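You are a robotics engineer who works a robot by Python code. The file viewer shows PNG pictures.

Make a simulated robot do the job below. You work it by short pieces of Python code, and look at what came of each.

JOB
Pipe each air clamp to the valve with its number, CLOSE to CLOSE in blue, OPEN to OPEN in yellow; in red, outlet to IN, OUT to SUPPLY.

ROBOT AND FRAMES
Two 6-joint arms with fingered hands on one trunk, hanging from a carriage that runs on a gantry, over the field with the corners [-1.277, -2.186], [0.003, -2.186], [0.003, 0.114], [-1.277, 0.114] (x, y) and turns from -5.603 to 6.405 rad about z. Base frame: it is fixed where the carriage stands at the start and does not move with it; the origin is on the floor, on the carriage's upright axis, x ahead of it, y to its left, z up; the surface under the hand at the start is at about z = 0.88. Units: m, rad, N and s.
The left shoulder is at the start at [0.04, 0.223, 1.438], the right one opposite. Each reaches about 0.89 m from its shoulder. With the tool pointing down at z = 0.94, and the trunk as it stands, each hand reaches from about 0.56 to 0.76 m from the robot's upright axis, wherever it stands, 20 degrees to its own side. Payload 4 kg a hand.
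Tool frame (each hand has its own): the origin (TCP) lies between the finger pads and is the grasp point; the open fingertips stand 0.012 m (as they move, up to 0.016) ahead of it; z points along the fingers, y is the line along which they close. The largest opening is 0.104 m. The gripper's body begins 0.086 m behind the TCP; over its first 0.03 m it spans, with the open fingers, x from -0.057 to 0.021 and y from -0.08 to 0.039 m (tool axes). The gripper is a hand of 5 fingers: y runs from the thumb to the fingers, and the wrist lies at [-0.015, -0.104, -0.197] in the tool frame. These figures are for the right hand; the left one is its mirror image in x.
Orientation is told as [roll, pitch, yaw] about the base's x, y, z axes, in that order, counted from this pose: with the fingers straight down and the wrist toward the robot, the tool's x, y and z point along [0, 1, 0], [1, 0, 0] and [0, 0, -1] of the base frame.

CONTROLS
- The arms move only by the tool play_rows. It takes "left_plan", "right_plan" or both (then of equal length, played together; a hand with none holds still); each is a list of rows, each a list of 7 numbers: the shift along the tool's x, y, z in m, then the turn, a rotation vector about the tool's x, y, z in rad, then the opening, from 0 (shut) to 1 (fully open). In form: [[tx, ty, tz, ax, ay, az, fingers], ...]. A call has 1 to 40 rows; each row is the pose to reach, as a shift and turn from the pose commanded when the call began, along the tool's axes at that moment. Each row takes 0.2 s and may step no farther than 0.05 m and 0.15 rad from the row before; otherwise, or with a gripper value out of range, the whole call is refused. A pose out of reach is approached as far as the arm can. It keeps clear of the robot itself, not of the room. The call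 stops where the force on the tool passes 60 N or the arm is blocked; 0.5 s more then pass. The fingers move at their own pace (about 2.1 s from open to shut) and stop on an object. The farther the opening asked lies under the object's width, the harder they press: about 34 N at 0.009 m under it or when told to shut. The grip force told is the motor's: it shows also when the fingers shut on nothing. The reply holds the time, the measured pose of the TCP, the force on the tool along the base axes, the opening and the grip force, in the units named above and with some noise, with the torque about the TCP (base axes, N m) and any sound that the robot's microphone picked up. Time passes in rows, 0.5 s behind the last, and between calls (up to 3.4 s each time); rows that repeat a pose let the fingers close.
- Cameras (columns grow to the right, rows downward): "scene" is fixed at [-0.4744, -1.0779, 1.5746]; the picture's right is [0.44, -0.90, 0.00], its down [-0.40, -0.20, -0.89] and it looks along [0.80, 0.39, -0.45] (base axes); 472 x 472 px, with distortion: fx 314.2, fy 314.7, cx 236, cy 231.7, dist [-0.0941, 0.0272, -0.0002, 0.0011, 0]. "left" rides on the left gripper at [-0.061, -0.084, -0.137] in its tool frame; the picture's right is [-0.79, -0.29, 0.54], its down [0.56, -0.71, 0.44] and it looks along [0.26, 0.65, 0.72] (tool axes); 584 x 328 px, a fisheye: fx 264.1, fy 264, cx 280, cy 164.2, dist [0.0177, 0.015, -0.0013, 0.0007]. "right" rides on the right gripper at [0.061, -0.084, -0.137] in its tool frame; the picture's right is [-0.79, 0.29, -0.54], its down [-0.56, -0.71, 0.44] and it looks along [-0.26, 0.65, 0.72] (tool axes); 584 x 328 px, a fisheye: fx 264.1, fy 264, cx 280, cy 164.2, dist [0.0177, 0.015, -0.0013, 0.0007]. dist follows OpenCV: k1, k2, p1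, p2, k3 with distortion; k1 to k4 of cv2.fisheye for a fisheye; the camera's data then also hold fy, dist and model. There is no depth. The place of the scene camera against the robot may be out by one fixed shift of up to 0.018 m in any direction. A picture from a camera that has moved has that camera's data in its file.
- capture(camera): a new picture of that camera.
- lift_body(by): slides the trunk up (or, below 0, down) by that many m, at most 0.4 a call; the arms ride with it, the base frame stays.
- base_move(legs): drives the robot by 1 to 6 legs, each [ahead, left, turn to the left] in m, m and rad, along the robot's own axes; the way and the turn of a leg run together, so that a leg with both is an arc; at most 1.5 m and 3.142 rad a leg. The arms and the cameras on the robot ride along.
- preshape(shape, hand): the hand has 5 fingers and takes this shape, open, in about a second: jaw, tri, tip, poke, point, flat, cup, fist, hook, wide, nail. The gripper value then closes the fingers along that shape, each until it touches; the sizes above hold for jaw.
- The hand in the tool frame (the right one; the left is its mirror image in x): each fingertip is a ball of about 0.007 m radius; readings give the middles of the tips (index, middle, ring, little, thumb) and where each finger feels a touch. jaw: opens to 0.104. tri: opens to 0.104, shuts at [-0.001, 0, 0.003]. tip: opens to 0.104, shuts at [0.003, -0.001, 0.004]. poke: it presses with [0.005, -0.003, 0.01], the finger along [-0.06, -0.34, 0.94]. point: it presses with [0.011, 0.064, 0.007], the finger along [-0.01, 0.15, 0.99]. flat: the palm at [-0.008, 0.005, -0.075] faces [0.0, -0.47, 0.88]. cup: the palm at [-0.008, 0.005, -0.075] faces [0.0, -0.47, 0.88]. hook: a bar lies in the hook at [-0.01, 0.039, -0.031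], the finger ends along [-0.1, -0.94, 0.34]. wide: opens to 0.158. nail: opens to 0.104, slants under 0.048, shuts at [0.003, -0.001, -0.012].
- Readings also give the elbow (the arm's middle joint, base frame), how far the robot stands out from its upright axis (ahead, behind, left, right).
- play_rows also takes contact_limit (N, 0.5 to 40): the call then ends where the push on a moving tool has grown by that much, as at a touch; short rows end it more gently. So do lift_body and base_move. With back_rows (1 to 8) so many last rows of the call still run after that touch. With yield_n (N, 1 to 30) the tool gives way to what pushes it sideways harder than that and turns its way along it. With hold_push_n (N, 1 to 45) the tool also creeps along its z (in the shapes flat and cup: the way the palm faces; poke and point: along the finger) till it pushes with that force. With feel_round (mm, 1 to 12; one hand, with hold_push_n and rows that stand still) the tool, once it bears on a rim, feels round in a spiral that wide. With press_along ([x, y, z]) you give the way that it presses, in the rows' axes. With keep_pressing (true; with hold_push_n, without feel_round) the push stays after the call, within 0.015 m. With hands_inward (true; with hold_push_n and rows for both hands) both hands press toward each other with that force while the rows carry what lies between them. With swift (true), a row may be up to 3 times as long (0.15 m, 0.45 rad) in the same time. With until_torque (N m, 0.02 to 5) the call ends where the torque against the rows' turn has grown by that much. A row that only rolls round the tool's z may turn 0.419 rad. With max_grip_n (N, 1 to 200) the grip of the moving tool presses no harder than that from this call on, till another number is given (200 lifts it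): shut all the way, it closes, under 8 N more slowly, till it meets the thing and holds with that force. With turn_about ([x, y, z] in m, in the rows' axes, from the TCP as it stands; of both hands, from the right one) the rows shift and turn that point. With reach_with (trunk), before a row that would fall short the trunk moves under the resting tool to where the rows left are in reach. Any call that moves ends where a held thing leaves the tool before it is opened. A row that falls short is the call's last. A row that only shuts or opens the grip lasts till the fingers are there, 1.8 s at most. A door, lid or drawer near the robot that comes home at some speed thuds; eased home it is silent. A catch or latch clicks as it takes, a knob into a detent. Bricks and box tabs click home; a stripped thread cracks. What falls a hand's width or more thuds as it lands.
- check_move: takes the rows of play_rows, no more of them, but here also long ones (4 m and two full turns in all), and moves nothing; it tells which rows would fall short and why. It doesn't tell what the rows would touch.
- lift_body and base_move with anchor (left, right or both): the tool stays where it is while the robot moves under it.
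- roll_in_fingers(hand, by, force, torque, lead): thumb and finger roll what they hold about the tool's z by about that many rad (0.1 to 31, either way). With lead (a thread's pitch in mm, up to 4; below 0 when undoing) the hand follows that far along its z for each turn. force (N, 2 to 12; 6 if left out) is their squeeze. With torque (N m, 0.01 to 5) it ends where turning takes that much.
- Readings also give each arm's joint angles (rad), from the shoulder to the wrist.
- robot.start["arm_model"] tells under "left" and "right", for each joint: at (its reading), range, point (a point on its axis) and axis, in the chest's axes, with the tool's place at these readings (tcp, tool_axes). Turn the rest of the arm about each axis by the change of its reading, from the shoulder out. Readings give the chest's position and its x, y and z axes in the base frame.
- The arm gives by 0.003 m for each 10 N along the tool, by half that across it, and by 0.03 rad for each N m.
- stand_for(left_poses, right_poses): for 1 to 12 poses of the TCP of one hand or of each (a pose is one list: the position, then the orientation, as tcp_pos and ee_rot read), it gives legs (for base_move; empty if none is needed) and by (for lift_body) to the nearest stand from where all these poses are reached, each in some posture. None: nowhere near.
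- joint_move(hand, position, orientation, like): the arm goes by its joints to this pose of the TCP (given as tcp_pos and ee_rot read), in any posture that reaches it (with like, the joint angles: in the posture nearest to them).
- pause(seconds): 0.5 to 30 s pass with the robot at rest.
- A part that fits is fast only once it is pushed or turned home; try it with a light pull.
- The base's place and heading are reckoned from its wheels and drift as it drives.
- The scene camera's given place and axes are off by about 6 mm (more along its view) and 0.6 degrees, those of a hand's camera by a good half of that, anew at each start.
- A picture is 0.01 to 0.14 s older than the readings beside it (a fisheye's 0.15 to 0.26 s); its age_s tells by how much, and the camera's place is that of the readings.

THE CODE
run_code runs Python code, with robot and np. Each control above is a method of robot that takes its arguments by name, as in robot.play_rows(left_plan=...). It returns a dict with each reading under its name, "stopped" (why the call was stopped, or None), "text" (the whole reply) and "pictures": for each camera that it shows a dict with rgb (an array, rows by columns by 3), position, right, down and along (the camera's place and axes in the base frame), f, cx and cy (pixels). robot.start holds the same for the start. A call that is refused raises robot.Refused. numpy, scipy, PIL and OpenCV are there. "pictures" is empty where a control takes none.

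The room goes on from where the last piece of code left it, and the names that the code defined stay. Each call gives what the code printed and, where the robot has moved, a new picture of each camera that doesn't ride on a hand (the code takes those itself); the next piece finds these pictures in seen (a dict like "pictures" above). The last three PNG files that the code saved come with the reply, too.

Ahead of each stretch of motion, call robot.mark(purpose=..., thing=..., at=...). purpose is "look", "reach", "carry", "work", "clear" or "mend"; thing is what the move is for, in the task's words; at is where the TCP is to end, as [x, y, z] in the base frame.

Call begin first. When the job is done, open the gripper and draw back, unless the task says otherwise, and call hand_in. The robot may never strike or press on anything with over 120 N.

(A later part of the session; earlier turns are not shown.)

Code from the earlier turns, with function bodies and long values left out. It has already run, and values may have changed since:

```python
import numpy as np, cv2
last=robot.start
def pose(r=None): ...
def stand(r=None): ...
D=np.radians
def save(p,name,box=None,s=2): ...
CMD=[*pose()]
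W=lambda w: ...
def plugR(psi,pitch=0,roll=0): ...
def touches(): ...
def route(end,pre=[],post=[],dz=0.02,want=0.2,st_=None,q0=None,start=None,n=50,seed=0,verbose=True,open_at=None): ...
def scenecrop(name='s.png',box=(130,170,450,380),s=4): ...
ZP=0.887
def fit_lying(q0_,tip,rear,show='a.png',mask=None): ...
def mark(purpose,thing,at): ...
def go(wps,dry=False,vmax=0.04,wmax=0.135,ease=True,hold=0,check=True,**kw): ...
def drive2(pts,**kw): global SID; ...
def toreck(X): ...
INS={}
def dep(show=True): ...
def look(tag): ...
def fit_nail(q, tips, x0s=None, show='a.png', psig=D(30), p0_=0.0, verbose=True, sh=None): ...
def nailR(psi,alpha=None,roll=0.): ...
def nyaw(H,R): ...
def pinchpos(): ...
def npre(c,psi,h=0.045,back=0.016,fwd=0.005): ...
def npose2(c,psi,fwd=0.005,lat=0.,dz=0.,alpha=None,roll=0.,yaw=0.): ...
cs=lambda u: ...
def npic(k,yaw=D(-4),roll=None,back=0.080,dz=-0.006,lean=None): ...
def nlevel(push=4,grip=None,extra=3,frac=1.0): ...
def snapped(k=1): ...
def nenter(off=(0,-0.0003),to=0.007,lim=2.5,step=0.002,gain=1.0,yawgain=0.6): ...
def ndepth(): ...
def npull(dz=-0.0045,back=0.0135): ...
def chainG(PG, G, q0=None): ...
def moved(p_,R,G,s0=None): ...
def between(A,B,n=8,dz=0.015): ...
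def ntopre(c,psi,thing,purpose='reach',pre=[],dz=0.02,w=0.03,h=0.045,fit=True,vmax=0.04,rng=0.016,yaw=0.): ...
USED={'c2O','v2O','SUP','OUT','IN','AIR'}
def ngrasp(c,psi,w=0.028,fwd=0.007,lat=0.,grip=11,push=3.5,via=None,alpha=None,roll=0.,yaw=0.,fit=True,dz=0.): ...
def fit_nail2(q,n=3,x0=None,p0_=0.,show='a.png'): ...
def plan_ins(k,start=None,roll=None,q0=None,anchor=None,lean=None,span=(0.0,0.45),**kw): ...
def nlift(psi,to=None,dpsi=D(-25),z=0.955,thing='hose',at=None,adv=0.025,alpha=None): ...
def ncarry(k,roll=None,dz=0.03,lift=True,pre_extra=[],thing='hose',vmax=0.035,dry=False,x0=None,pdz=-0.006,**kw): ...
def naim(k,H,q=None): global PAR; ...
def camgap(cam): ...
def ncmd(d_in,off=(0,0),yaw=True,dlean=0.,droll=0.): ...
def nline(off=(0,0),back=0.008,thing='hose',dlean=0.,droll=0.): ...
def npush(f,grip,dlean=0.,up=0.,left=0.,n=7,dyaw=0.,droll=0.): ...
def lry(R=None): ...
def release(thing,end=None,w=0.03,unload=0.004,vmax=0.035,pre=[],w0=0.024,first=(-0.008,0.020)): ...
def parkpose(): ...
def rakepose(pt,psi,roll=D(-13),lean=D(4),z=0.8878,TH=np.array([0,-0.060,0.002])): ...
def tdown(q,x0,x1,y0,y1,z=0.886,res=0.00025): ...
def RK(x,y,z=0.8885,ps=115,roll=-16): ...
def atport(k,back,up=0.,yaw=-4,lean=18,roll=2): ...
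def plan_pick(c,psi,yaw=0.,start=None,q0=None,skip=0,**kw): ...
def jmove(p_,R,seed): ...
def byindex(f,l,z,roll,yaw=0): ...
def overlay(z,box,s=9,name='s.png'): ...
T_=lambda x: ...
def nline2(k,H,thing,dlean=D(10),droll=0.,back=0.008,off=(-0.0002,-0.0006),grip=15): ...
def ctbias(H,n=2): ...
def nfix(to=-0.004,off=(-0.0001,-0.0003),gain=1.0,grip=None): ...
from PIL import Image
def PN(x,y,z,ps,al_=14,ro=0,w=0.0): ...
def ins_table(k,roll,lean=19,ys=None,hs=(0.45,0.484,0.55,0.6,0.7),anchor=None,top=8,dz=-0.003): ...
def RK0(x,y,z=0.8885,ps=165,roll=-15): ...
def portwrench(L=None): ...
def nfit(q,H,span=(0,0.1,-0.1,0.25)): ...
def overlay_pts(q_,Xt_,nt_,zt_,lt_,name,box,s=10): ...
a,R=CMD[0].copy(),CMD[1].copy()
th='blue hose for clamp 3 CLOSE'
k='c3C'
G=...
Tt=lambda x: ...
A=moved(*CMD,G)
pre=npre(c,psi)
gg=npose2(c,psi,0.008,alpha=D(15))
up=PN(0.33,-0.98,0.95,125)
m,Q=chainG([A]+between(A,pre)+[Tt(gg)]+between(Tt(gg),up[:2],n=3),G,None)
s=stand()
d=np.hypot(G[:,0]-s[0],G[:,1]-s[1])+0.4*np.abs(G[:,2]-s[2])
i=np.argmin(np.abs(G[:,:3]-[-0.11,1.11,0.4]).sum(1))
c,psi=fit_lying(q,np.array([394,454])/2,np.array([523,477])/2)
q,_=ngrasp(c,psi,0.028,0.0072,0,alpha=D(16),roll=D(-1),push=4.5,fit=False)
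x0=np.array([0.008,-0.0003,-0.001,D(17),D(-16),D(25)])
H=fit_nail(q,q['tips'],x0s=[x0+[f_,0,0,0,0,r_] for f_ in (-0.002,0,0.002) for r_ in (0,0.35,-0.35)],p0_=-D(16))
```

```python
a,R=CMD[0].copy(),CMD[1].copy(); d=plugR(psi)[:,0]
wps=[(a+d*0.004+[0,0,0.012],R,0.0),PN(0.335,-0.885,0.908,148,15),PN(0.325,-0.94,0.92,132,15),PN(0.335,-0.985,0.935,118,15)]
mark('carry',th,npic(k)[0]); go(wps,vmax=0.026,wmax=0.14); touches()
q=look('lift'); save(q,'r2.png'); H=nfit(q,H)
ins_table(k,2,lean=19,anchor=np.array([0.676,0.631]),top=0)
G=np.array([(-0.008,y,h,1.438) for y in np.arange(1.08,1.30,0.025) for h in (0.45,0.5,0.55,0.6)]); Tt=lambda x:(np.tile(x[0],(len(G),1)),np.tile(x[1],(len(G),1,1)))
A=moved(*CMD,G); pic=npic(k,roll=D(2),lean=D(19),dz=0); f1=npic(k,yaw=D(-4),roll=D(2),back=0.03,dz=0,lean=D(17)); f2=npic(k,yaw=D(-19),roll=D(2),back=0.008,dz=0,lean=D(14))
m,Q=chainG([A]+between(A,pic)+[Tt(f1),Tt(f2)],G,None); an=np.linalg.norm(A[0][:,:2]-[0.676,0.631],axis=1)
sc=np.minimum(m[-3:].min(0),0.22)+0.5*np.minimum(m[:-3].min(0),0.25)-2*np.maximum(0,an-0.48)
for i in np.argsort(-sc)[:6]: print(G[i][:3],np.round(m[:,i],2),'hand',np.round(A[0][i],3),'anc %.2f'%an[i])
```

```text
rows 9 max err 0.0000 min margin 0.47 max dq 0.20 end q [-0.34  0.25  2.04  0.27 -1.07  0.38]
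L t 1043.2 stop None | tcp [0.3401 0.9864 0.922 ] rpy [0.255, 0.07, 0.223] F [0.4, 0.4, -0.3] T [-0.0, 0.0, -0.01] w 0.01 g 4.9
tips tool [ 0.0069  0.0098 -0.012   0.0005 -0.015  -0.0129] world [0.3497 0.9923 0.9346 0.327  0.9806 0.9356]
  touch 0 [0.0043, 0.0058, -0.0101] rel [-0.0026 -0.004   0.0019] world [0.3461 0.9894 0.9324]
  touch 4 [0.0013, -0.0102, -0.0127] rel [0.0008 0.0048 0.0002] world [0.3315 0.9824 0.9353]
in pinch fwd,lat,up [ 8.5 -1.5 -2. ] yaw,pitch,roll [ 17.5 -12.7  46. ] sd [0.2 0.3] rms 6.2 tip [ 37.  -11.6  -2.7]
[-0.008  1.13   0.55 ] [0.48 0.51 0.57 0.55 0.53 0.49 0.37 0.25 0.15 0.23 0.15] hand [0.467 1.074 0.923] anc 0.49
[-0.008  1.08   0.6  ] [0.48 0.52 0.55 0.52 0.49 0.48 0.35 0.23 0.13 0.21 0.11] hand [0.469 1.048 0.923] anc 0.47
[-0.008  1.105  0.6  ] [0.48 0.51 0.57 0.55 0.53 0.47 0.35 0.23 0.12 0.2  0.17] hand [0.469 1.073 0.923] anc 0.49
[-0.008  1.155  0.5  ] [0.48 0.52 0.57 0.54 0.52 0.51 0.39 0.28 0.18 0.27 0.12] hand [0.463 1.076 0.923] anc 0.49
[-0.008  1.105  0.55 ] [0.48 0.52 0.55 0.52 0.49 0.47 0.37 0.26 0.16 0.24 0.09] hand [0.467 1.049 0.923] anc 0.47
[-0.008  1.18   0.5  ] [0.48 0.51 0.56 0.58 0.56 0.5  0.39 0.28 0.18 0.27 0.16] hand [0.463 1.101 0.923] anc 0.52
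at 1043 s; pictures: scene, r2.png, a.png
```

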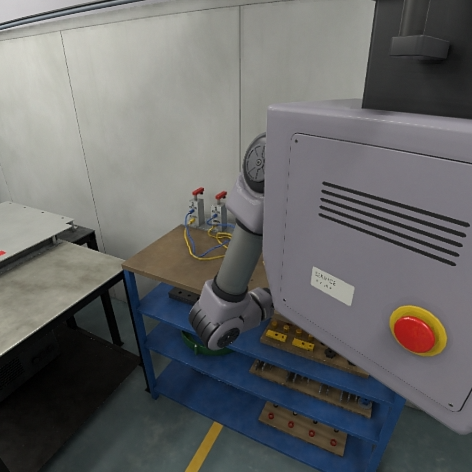

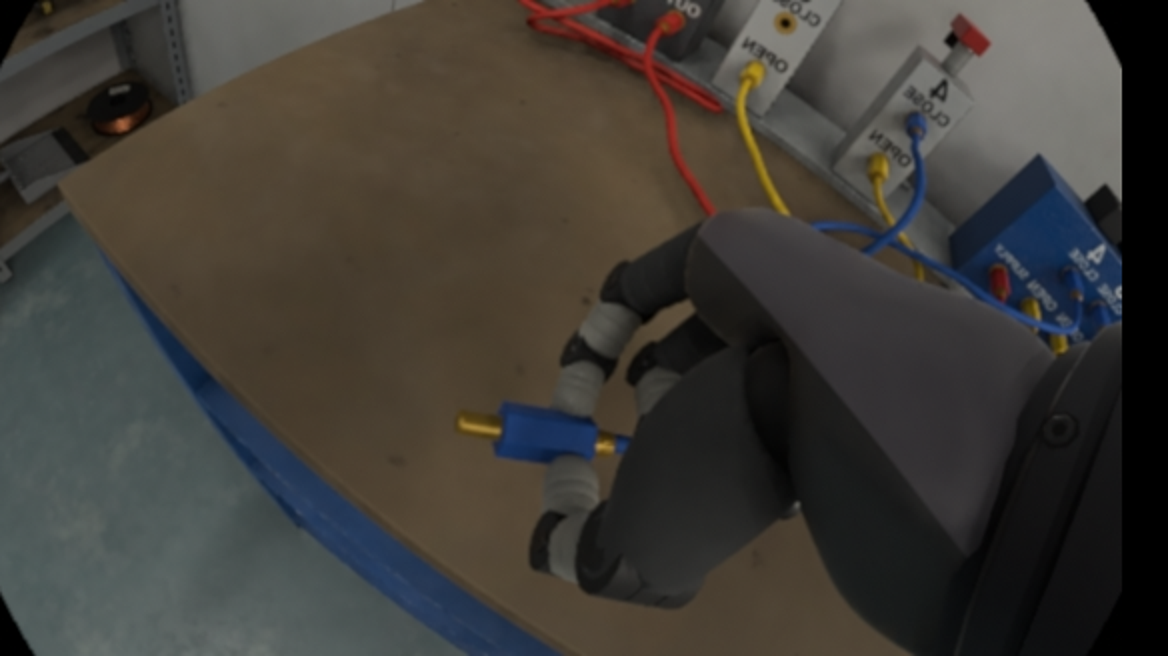

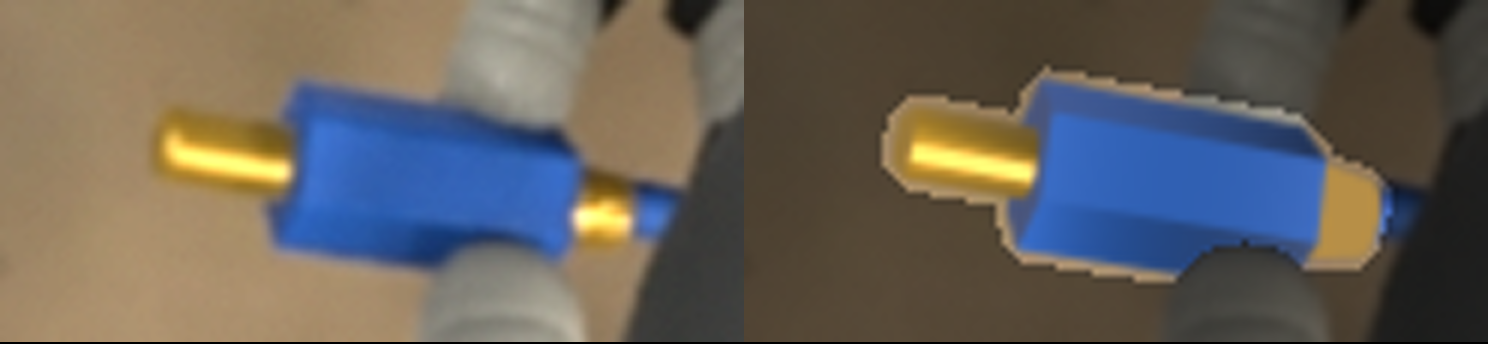

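```python
go([PN(0.375,-0.955,0.975,100,16)],vmax=0.026,wmax=0.14)
drive2([(-0.008,1.19,0.52)]); touches(); assert last['right_width']>0.004
q=look('lift'); save(q,'r2.png'); H=nfit(q,H,span=(0,0.15,-0.15,0.3)); scenecrop('s.png',(225,205,345,320),9)
```

```text
rows 5 max err 0.0000 min margin 0.44 max dq 0.12 end q [-0.29  0.33  2.07  0.14 -1.16  0.78]
L t 1044.7 stop None | tcp [0.3795 0.9542 0.9634] rpy [0.272, 0.083, -0.097] F [0.5, 0.3, -0.1] T [-0.02, -0.01, 0.02] w 0.0101 g 4.8
L t 1046.3 stop None | tcp [0.5078 1.0936 0.9625] rpy [0.27, 0.081, 0.025] F [-0.4, -1.2, 0.5] T [-0.02, -0.02, -0.04] w 0.0101 g 5.1
stand [-0.0079  1.1898  0.518   1.4372]
tips tool [ 0.0069  0.0098 -0.012   0.0005 -0.015  -0.0129] world [0.5186 1.0973 0.9751 0.4939 1.0903 0.9762]
  touch 0 [0.0057, 0.0045, -0.0107] rel [-0.0012 -0.0053  0.0013] world [0.5132 1.0964 0.9739]
  touch 4 [0.0024, -0.0105, -0.0144] rel [ 0.0019  0.0045 -0.0015] world [0.4986 1.0918 0.9778]
in pinch fwd,lat,up [ 8.7 -0.5 -2.6] yaw,pitch,roll [ 9.   0.9 70.7] sd [0.3 0.3] rms 5.8 tip [ 39.3  -7.7 -10.5]
at 1050 s; pictures: scene, r2.png, a.png, s.png
```

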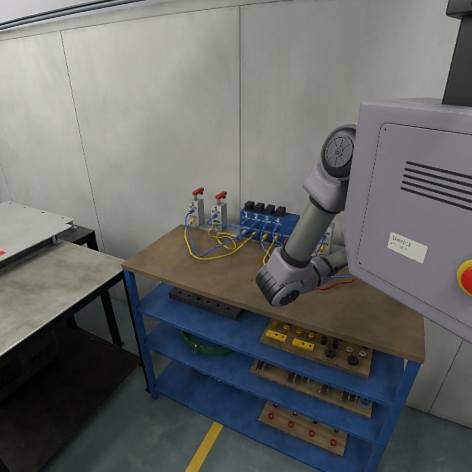

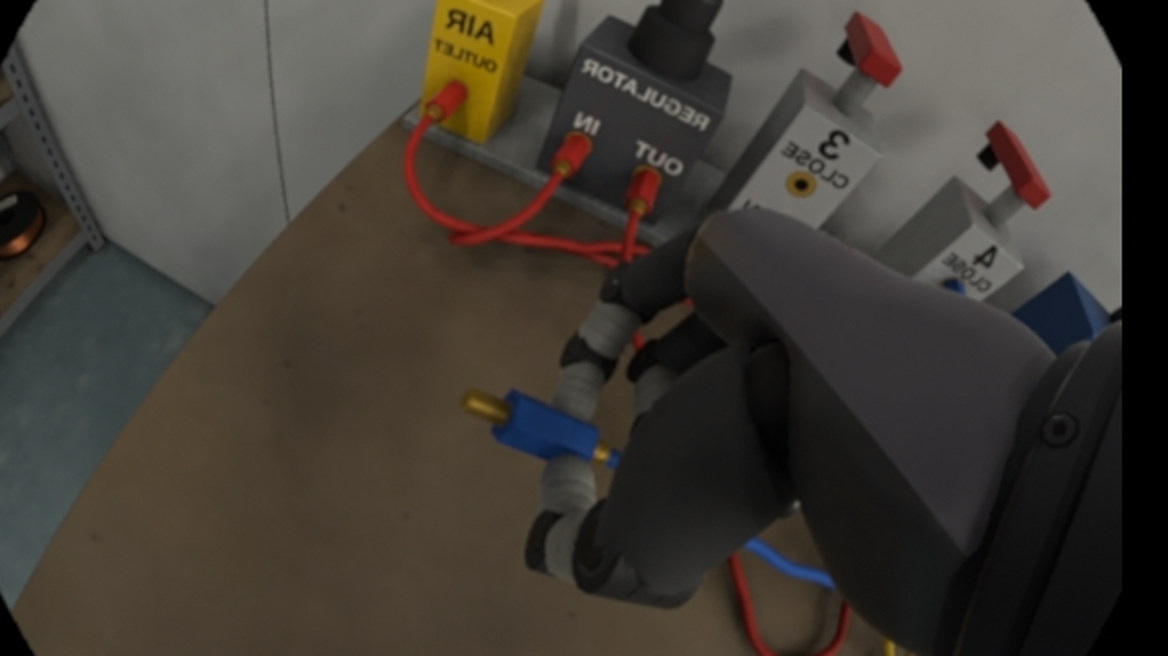

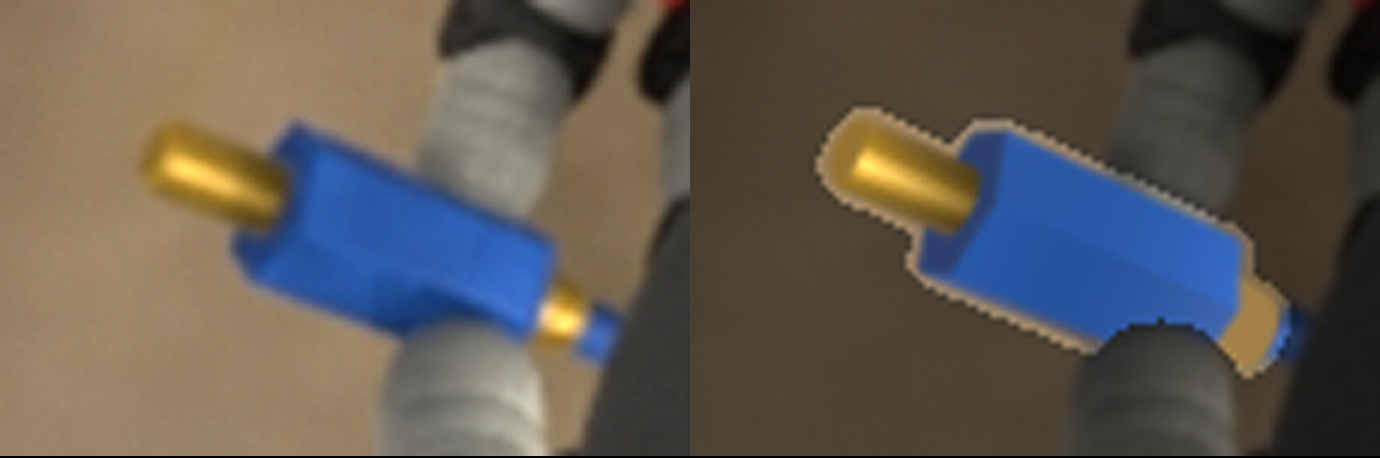

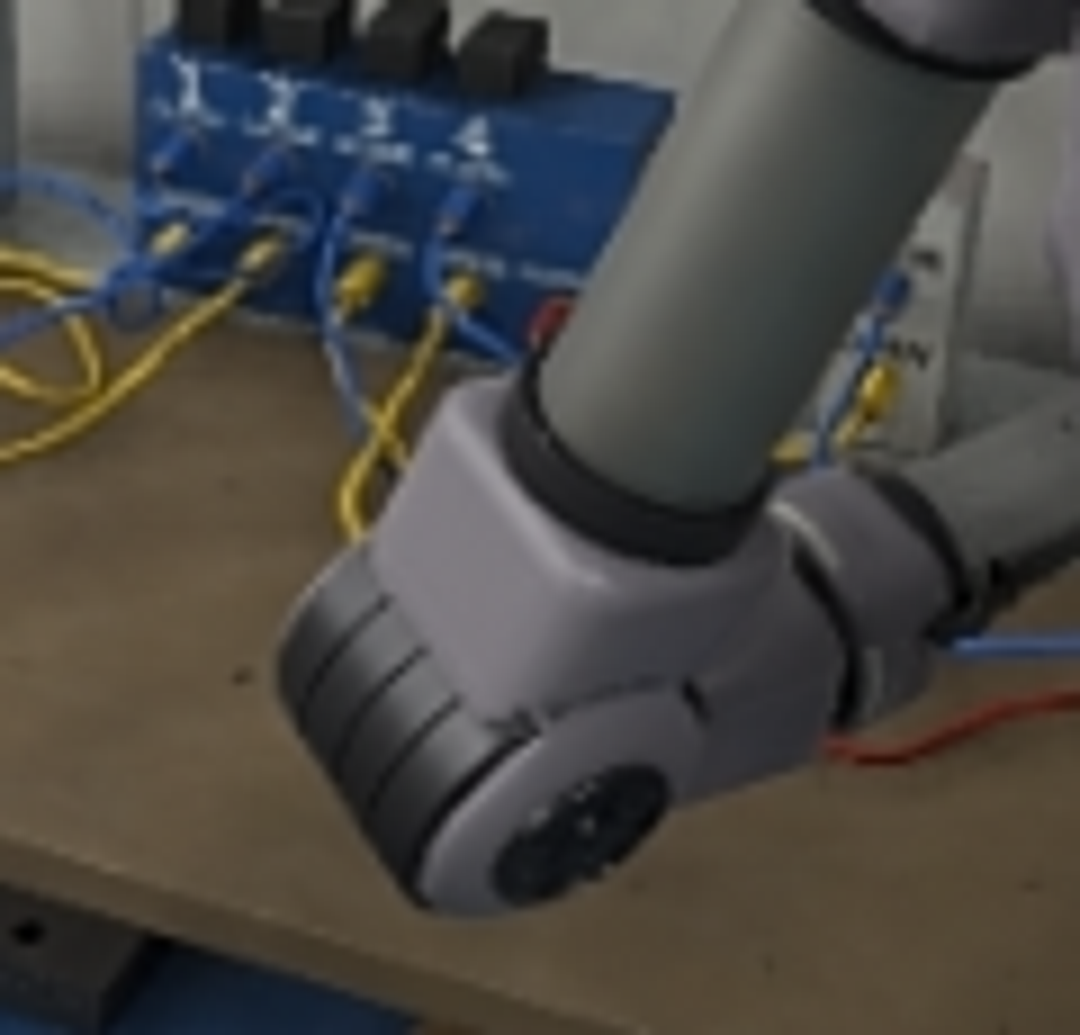

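```python
e=npic(k,roll=D(2),dz=-0.003,lean=D(18)); wps=route((*e,0.0),dz=0.012); print([np.round(w[0],3) for w in wps])
mark('carry',th,e[0]); go(wps,vmax=0.028,wmax=0.14,hold=2); touches()
q=look(k); save(q,'r2.png')
if last['right_width']>0.003:
    x0=H['x'].copy(); x0[3]=D(16); x0[5]=D(50); H=fit_nail(q,q['tips'],x0s=[x0+[0,0,0,y_,s_,r_] for y_ in (-0.12,0,0.12) for s_ in (-0.3,-0.15,0,0.15,0.3) for r_ in (0,0.35,-0.35)],p0_=x0[4]); print(pose()[1]@H['d'])
```

```text
route [0. 0. 0. 0. 0. 0.] q min 0.16 len 0.15 rows 16 clear 0.046
[array([0.549, 1.067, 0.974]), array([0.59 , 1.04 , 0.973]), array([0.631, 1.013, 0.96 ])]
rows 16 max err 0.0000 min margin 0.16 max dq 0.12 end q [ 0.33  0.19  1.32 -0.38 -1.84  2.39]
L t 1054.0 stop None | tcp [0.6321 1.0128 0.962 ] rpy [0.292, 0.115, -1.905] F [0.0, -0.6, -0.1] T [-0.04, -0.05, -0.01] w 0.01 g 4.7
    right_mean force : [-0.21, -0.11, -0.31]
tips tool [ 0.0069  0.0098 -0.012  -0.0004 -0.0153 -0.0135] world [0.6314 1.0011 0.9743 0.6326 1.0272 0.9765]
  touch 0 [0.0051, 0.0046, -0.0124] rel [-0.0018 -0.0052 -0.0004] world [0.6313 1.0066 0.9747]
  touch 4 [0.0027, -0.0101, -0.0124] rel [0.0031 0.0052 0.0011] world [0.634  1.0212 0.9757]
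in pinch fwd,lat,up [ 8.2 -1.6 -2.7] yaw,pitch,roll [18.3  1.3 59.1] sd [0.2 0.3] rms 4.6 tip [ 37.5 -12.4 -10.9]
[ 0.9437 -0.0337  0.3292]
at 1055 s; pictures: scene, r2.png, a.png
```

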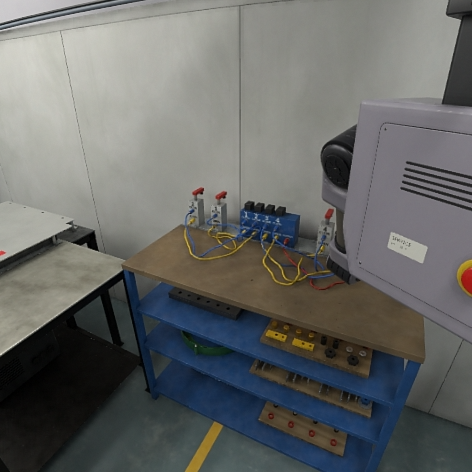

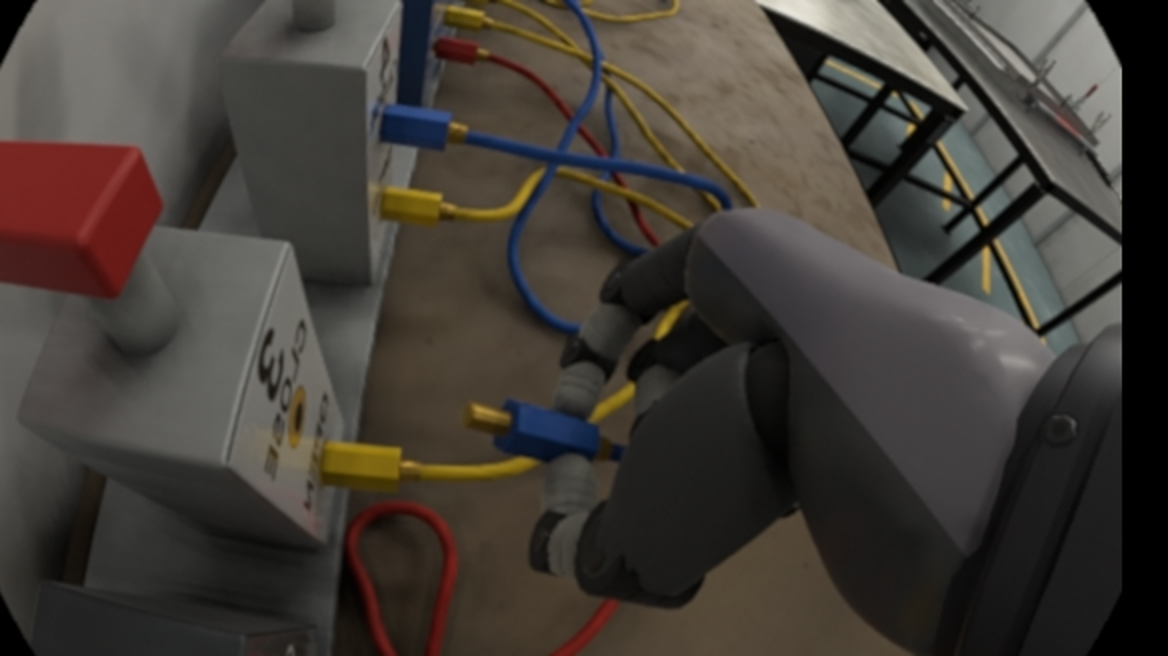

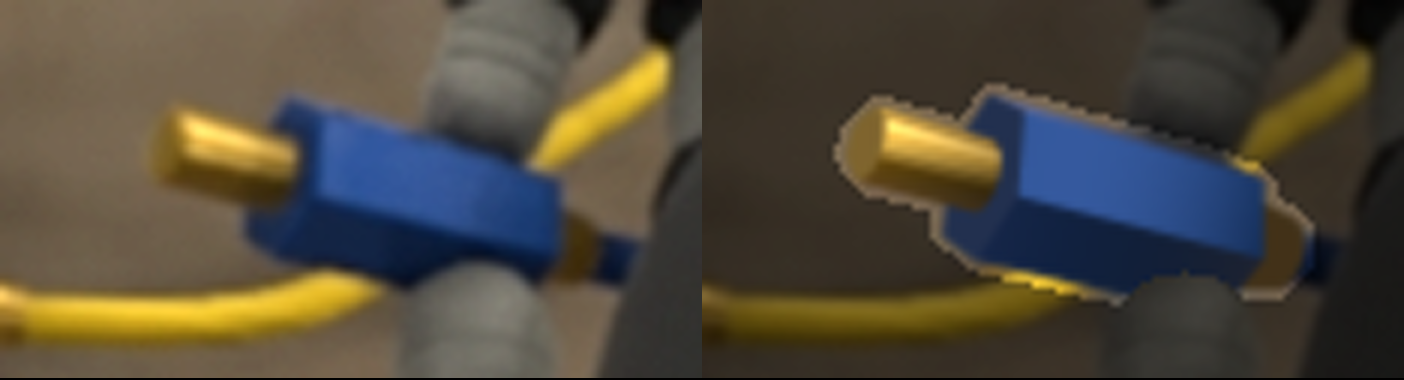

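```python
q=look(k); H=nfit(q,H,span=(0,0.1,-0.1)); q,H=naim(k,H,q); ctbias(H,1)
pc,Rc=ncmd(-0.009,(0,0),dlean=D(-4)); print(lry(Rc),'cam',pc+Rc@[0.061,-0.084,-0.137])
```

```text
in pinch fwd,lat,up [ 8.6 -1.4 -2.4] yaw,pitch,roll [20.7  1.4 60.3] sd [0.2 0.3] rms 4.4 tip [ 37.3 -14.1 -11.2]
   c3C [148.4 207.8] shift [-2.3 -1.8] score 7.5
   tip - port (in, left, up) mm [-47.6  -2.5   9.8]
   world yaw,pitch [ 0.7 19.4] e [-0.  0. -0.  0.  0. -0.] stand [-1.7 -0.4 -0. ]
   contact mid - axis: left 1.14, tool z -1.99 mm
[-4.5 14.   1.7] cam [0.7191 1.0709 1.1075]
at 1058 s; pictures: a.png, b.png
```

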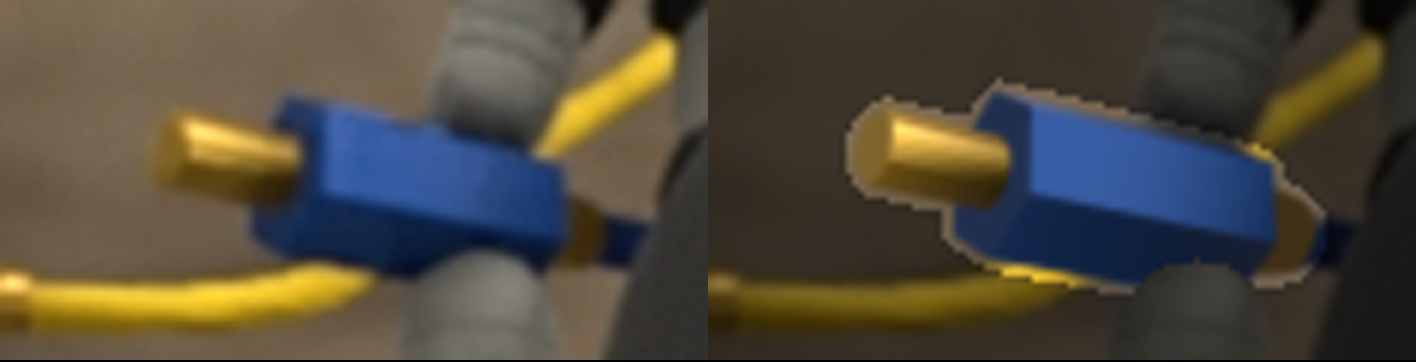

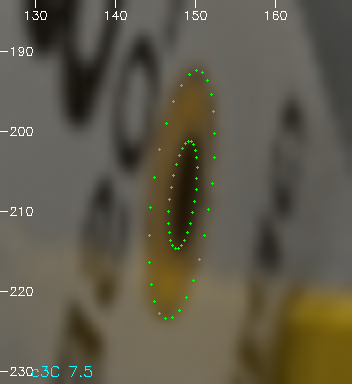

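```python
q,H=nline(off=(-0.0002,-0.0002),back=0.009,thing=th,dlean=D(-4)); touches(); ctbias(H,1); print(lry())
```

```text
L t 1059.5 stop None | tcp [0.6698 1.016  0.9534] rpy [0.224, 0.09, -1.918] F [-0.1, -0.4, -1.0] T [-0.05, 0.02, 0.05] w 0.01 g 5.4
in pinch fwd,lat,up [ 8.5 -0.8 -1.9] yaw,pitch,roll [19.9  2.  60.6] sd [0.2 0.3] rms 5.0 tip [ 37.9 -14.1 -12.1]
   world yaw,pitch [-0.5 15.9]
   tip - port (in, left, up) mm [-9.1 -0.2  0.5]
tips tool [ 0.0069  0.0098 -0.012   0.0011 -0.0152 -0.0136] world [0.6699 1.0043 0.9657 0.6727 1.0298 0.9682]
  touch 0 [0.0052, 0.0053, -0.0118] rel [-0.0017 -0.0045  0.0002] world [0.6699 1.0091 0.9655]
  touch 4 [0.0038, -0.0105, -0.0136] rel [0.0027 0.0047 0.    ] world [0.6736 1.0244 0.9684]
   contact mid - axis: left 0.53, tool z -1.82 mm
[-4.3 13.7  1.5]
at 1060 s; pictures: scene, r2.png, a.png
```

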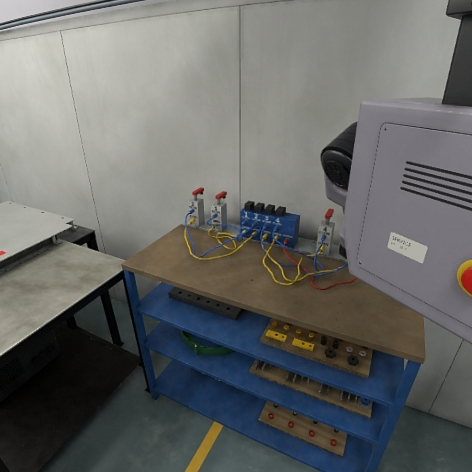

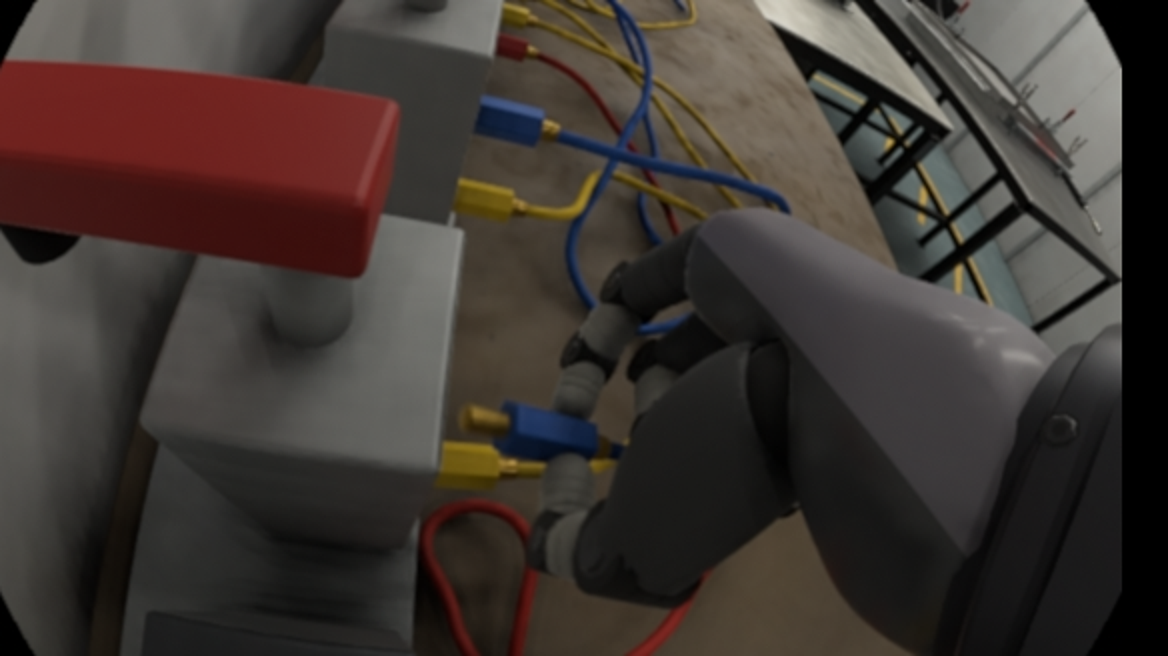

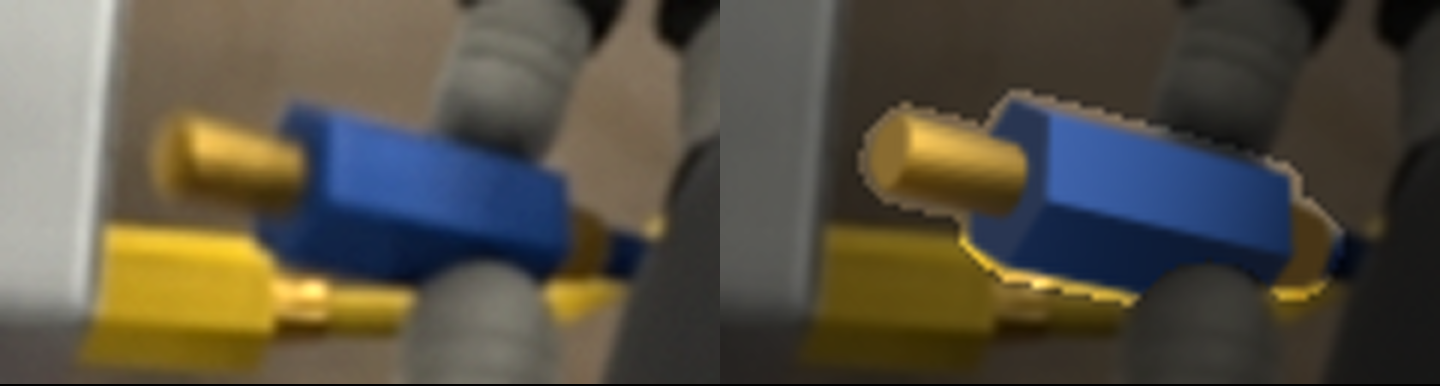

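```python
H0=H; q=look('near'); H=nfit(q,H,span=(0,0.07,-0.07)); print(np.degrees(nyaw(H,pose()[1])),np.round((H['tip']-H0['tip'])*1000,1)); INS['H']=H; o=dep()
if np.linalg.norm(H['tip']-H0['tip'])<0.0015:
    for key in ('x','c','tip','d'): H[key]=(H[key]+H0[key])/2
    o=nenter(off=(-0.0001,-0.0001),to=0.006,lim=2.5,step=0.0018,gain=0.9,yawgain=0.5); pinchpos(); touches()
```

```text
in pinch fwd,lat,up [ 8.7 -1.2 -2.4] yaw,pitch,roll [19.   2.8 60.8] sd [0.2 0.3] rms 5.1 tip [ 38.4 -13.3 -12.2]
[-1.4832 16.6984] [ 0.6  0.8 -0.1]
   tip - port (in, left, up) mm [-8.9 -1.1  0.7]
L t 1062.8 stop stopped in row 9 (left hand): the force on the tool changed by as much as was asked; the commanded pose now lies on the row's line, as far along as the tool got | tcp [0.68   1.0143 0.9532] rpy [0.227, 0.089, -1.908] F [-0.9, 1.0, 0.1] T [-0.0, -0.01, 0.04] w 0.0095 g 6.8
    stopped in row 9 (left hand) : the force on the tool changed by as much as was asked; the commanded pose now lies on the row's line, as far along as the tool got
   tip - port (in, left, up) mm [ 3.1 -0.9  0.9]
   pinch - port: by TCP [-31.2   1.   -7. ] by joints [-32.3   0.3  -7.6] tips x [6.9 0.1]
tips tool [ 0.0069  0.0098 -0.012   0.0001 -0.0146 -0.0131] world [0.6802 1.0026 0.9655 0.6817 1.0279 0.9672]
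  touch 0 [0.0053, 0.0066, -0.0112] rel [-0.0016 -0.0032  0.0008] world [0.68   1.0062 0.9647]
  touch 4 [0.0023, -0.0087, -0.0119] rel [0.0022 0.0059 0.0012] world [0.6821 1.0216 0.966 ]
at 1063 s; pictures: scene, a.png
```

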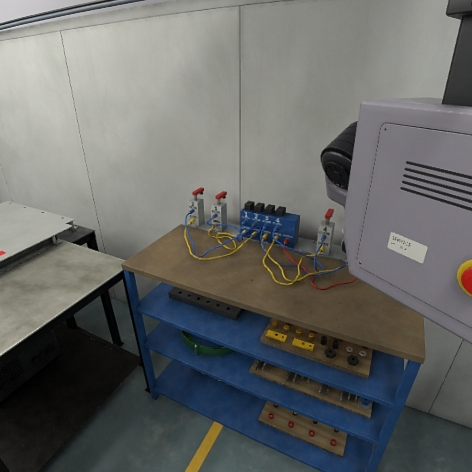

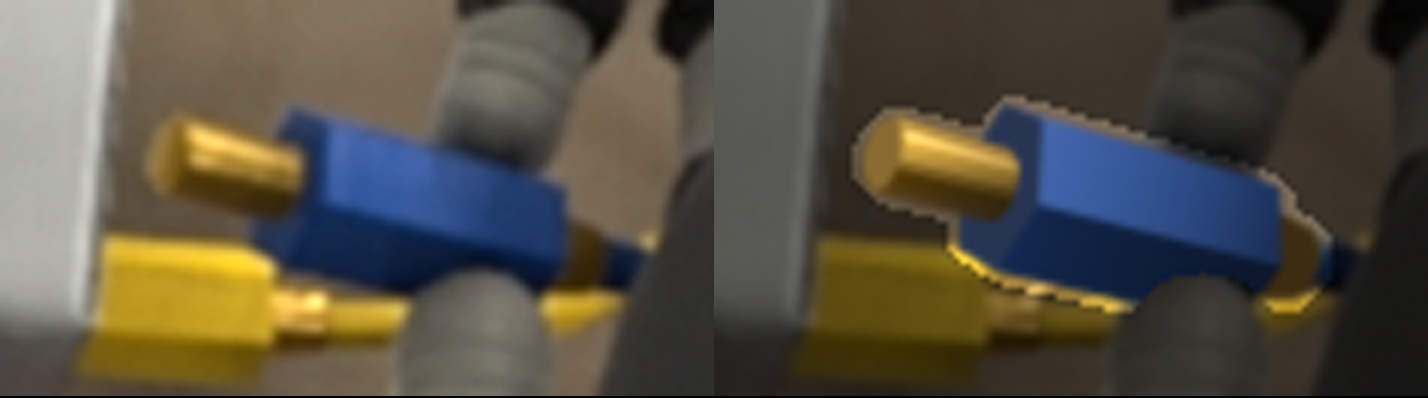

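```python
nlevel(push=4,frac=0.92); d_=ndepth(); portwrench()
if d_>3:
    npush(11,16,dlean=D(0),dyaw=D(-4),up=0.0004,left=0.0005,n=6); ndepth(); print(snapped(1),lry()); portwrench()
```

```text
rise 8.9 side 0.2
L t 1065.0 stop None | tcp [0.6798 1.0141 0.9599] rpy [0.223, 0.089, -1.909] F [-3.7, -0.9, -2.2] T [0.03, 0.0, -0.0] w 0.0091 g 10.9
    right_mean force : [-3.04, -1.27, -1.96]
   pinch - port: by TCP [-31.5   0.5   0.3] by joints [-30.6   0.1   0.3] tips x [6.9 0.3]
   depth ~4.5 mm at 3.7 N
   F [-3.04 -1.27 -1.96] T at port [ 0.017 -0.003  0.023]
L t 1066.3 stop None | tcp [0.6839 1.0158 0.9588] rpy [0.224, 0.091, -1.98] F [-8.2, -0.2, -1.5] T [0.02, -0.09, 0.02] w 0.0079 g 15.9
    right_mean force : [-8.44, -0.74, -1.44]
   pinch - port: by TCP [-28.3   1.2  -1.1] by joints [-28.3  -1.   -0. ] tips x [ 6.9 -0.8]
   depth ~5.9 mm at 8.2 N
False [-7.9 13.8  1.5]
   F [-8.44 -0.74 -1.44] T at port [ 0.014 -0.011  0.031]
at 1066 s; pictures: scene
```

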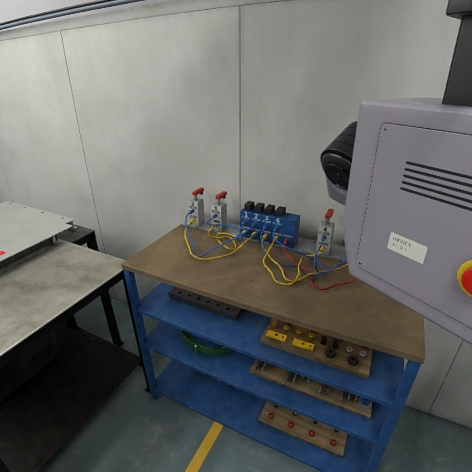

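```python
npush(23,27,dlean=D(-1),dyaw=D(-7),up=0.0024,left=0.0018,n=10); ndepth(); print(snapped(1),lry()); touches(); portwrench()
```

```text
L t 1068.8 stop None | tcp [0.6933 1.0144 0.9615] rpy [0.206, 0.081, -2.104] F [-18.0, -0.8, 1.0] T [-0.0, -0.25, -0.07] w 0.0066 g 26.8
    right_mean force : [-17.38, -0.99, 0.63]
   pinch - port: by TCP [-21.5   0.1   1.2] by joints [-20.1   0.1   2. ] tips x [ 6.9 -5.9]
   depth ~12.1 mm at 18.0 N
False [-14.9  12.6   1.2]
tips tool [ 0.0069  0.0098 -0.012  -0.0059 -0.0091 -0.0147] world [0.6915 1.0029 0.9738 0.6898 1.0258 0.9754]
  touch 0 [0.0055, 0.0073, -0.012] rel [-0.0014 -0.0025  0.    ] world [0.6916 1.0057 0.9737]
  touch 4 [-0.0044, -0.005, -0.0137] rel [0.0015 0.0041 0.001 ] world [0.6892 1.0214 0.9744]
   F [-17.38  -0.99   0.63] T at port [-0.011 -0.013 -0.038]
at 1069 s; pictures: scene
```

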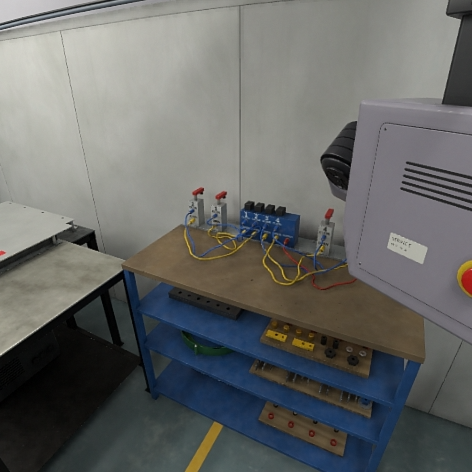

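```python
npush(26,30,dlean=D(0),dyaw=D(-2),up=0.0012,left=0.0008,n=8); ndepth(); print(snapped(1),lry()); touches(); portwrench()
```

```text
L t 1070.7 stop None | tcp [0.7004 1.0152 0.9612] rpy [0.206, 0.081, -2.145] F [-18.6, -1.2, 0.5] T [0.02, -0.22, -0.08] w 0.0052 g 29.9
    right_mean force : [-20.51, -2.19, 0.92]
    heard : snap
   pinch - port: by TCP [-15.7   0.7   1. ] by joints [-13.7   0.2   2.8] tips x [ 6.9 -7.7]
   depth ~18.4 mm at 18.6 N
True [-17.2  12.6   1.2]
tips tool [ 0.0069  0.0098 -0.012  -0.0077 -0.0072 -0.0154] world [0.6981 1.0038 0.9735 0.6947 1.0261 0.9752]
  touch 0 [0.0052, 0.0069, -0.0124] rel [-0.0017 -0.0029 -0.0004] world [0.6982 1.0071 0.9738]
  touch 4 [-0.0058, -0.0031, -0.0148] rel [0.0019 0.0041 0.0006] world [0.6942 1.0216 0.9747]
   F [-20.51  -2.19   0.92] T at port [-0.001  0.047 -0.033]
at 1071 s; pictures: scene
```

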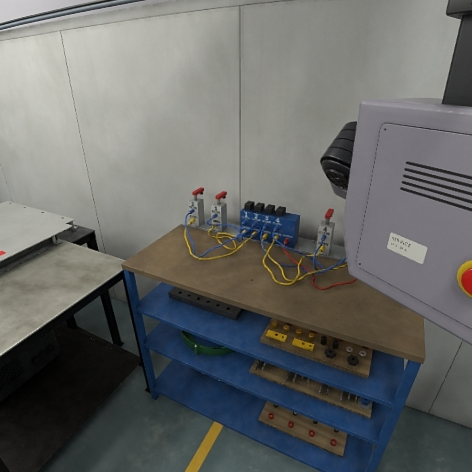

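```python
npull(dz=-0.0045,back=0.0142); ndepth(); print(lry())
```

```text
L t 1071.7 stop None | tcp [0.6982 1.015  0.9622] rpy [0.217, 0.087, -2.139] F [6.4, -2.3, 0.0] T [0.04, 0.1, -0.01] w 0.0049 g 29.9
    right_mean force : [5.83, -1.54, -0.26]
   pinch - port: by TCP [-16.6   1.1   2. ] by joints [-20.2   0.2   0. ] tips x [ 7.5 -6.5]
   depth ~16.9 mm at -6.4 N
[-16.9  13.3   1.4]
at 1072 s; pictures: scene
```

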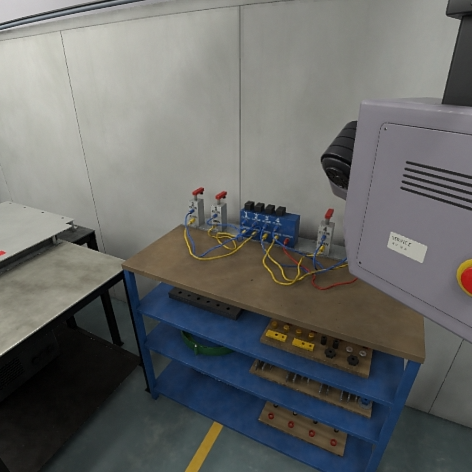

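```python
USED.add('c3C')
a,R=CMD[0].copy(),CMD[1].copy()
q=release(th,(np.array([0.52,0.97,1.06]),nailR(D(55),D(12),0),W(0.06)),unload=0.003,w0=0.021,first=(-0.009,0.020),pre=[(a+[-0.05,0.002,0.05],nailR(D(2),D(14),D(2)),W(0.03))])
CMD[:]=pose(); q=look('final'); save(q['rgb'][:,::-1].copy(),'r2.png',s=2); scenecrop('s.png',(170,180,350,300),7)
```

```text
rows 14 max err 0.0000 min margin 0.04 max dq 0.22 end q [-0.31  0.62  2.28 -0.02 -1.77  1.72]
L t 1075.4 stop None | tcp [0.5295 0.9701 1.0625] rpy [0.208, 0.057, -0.883] F [0.9, 0.3, -1.2] T [-0.03, -0.01, -0.02] w 0.0313 g 0.0
at 1075 s; pictures: scene, r2.png, s.png
```

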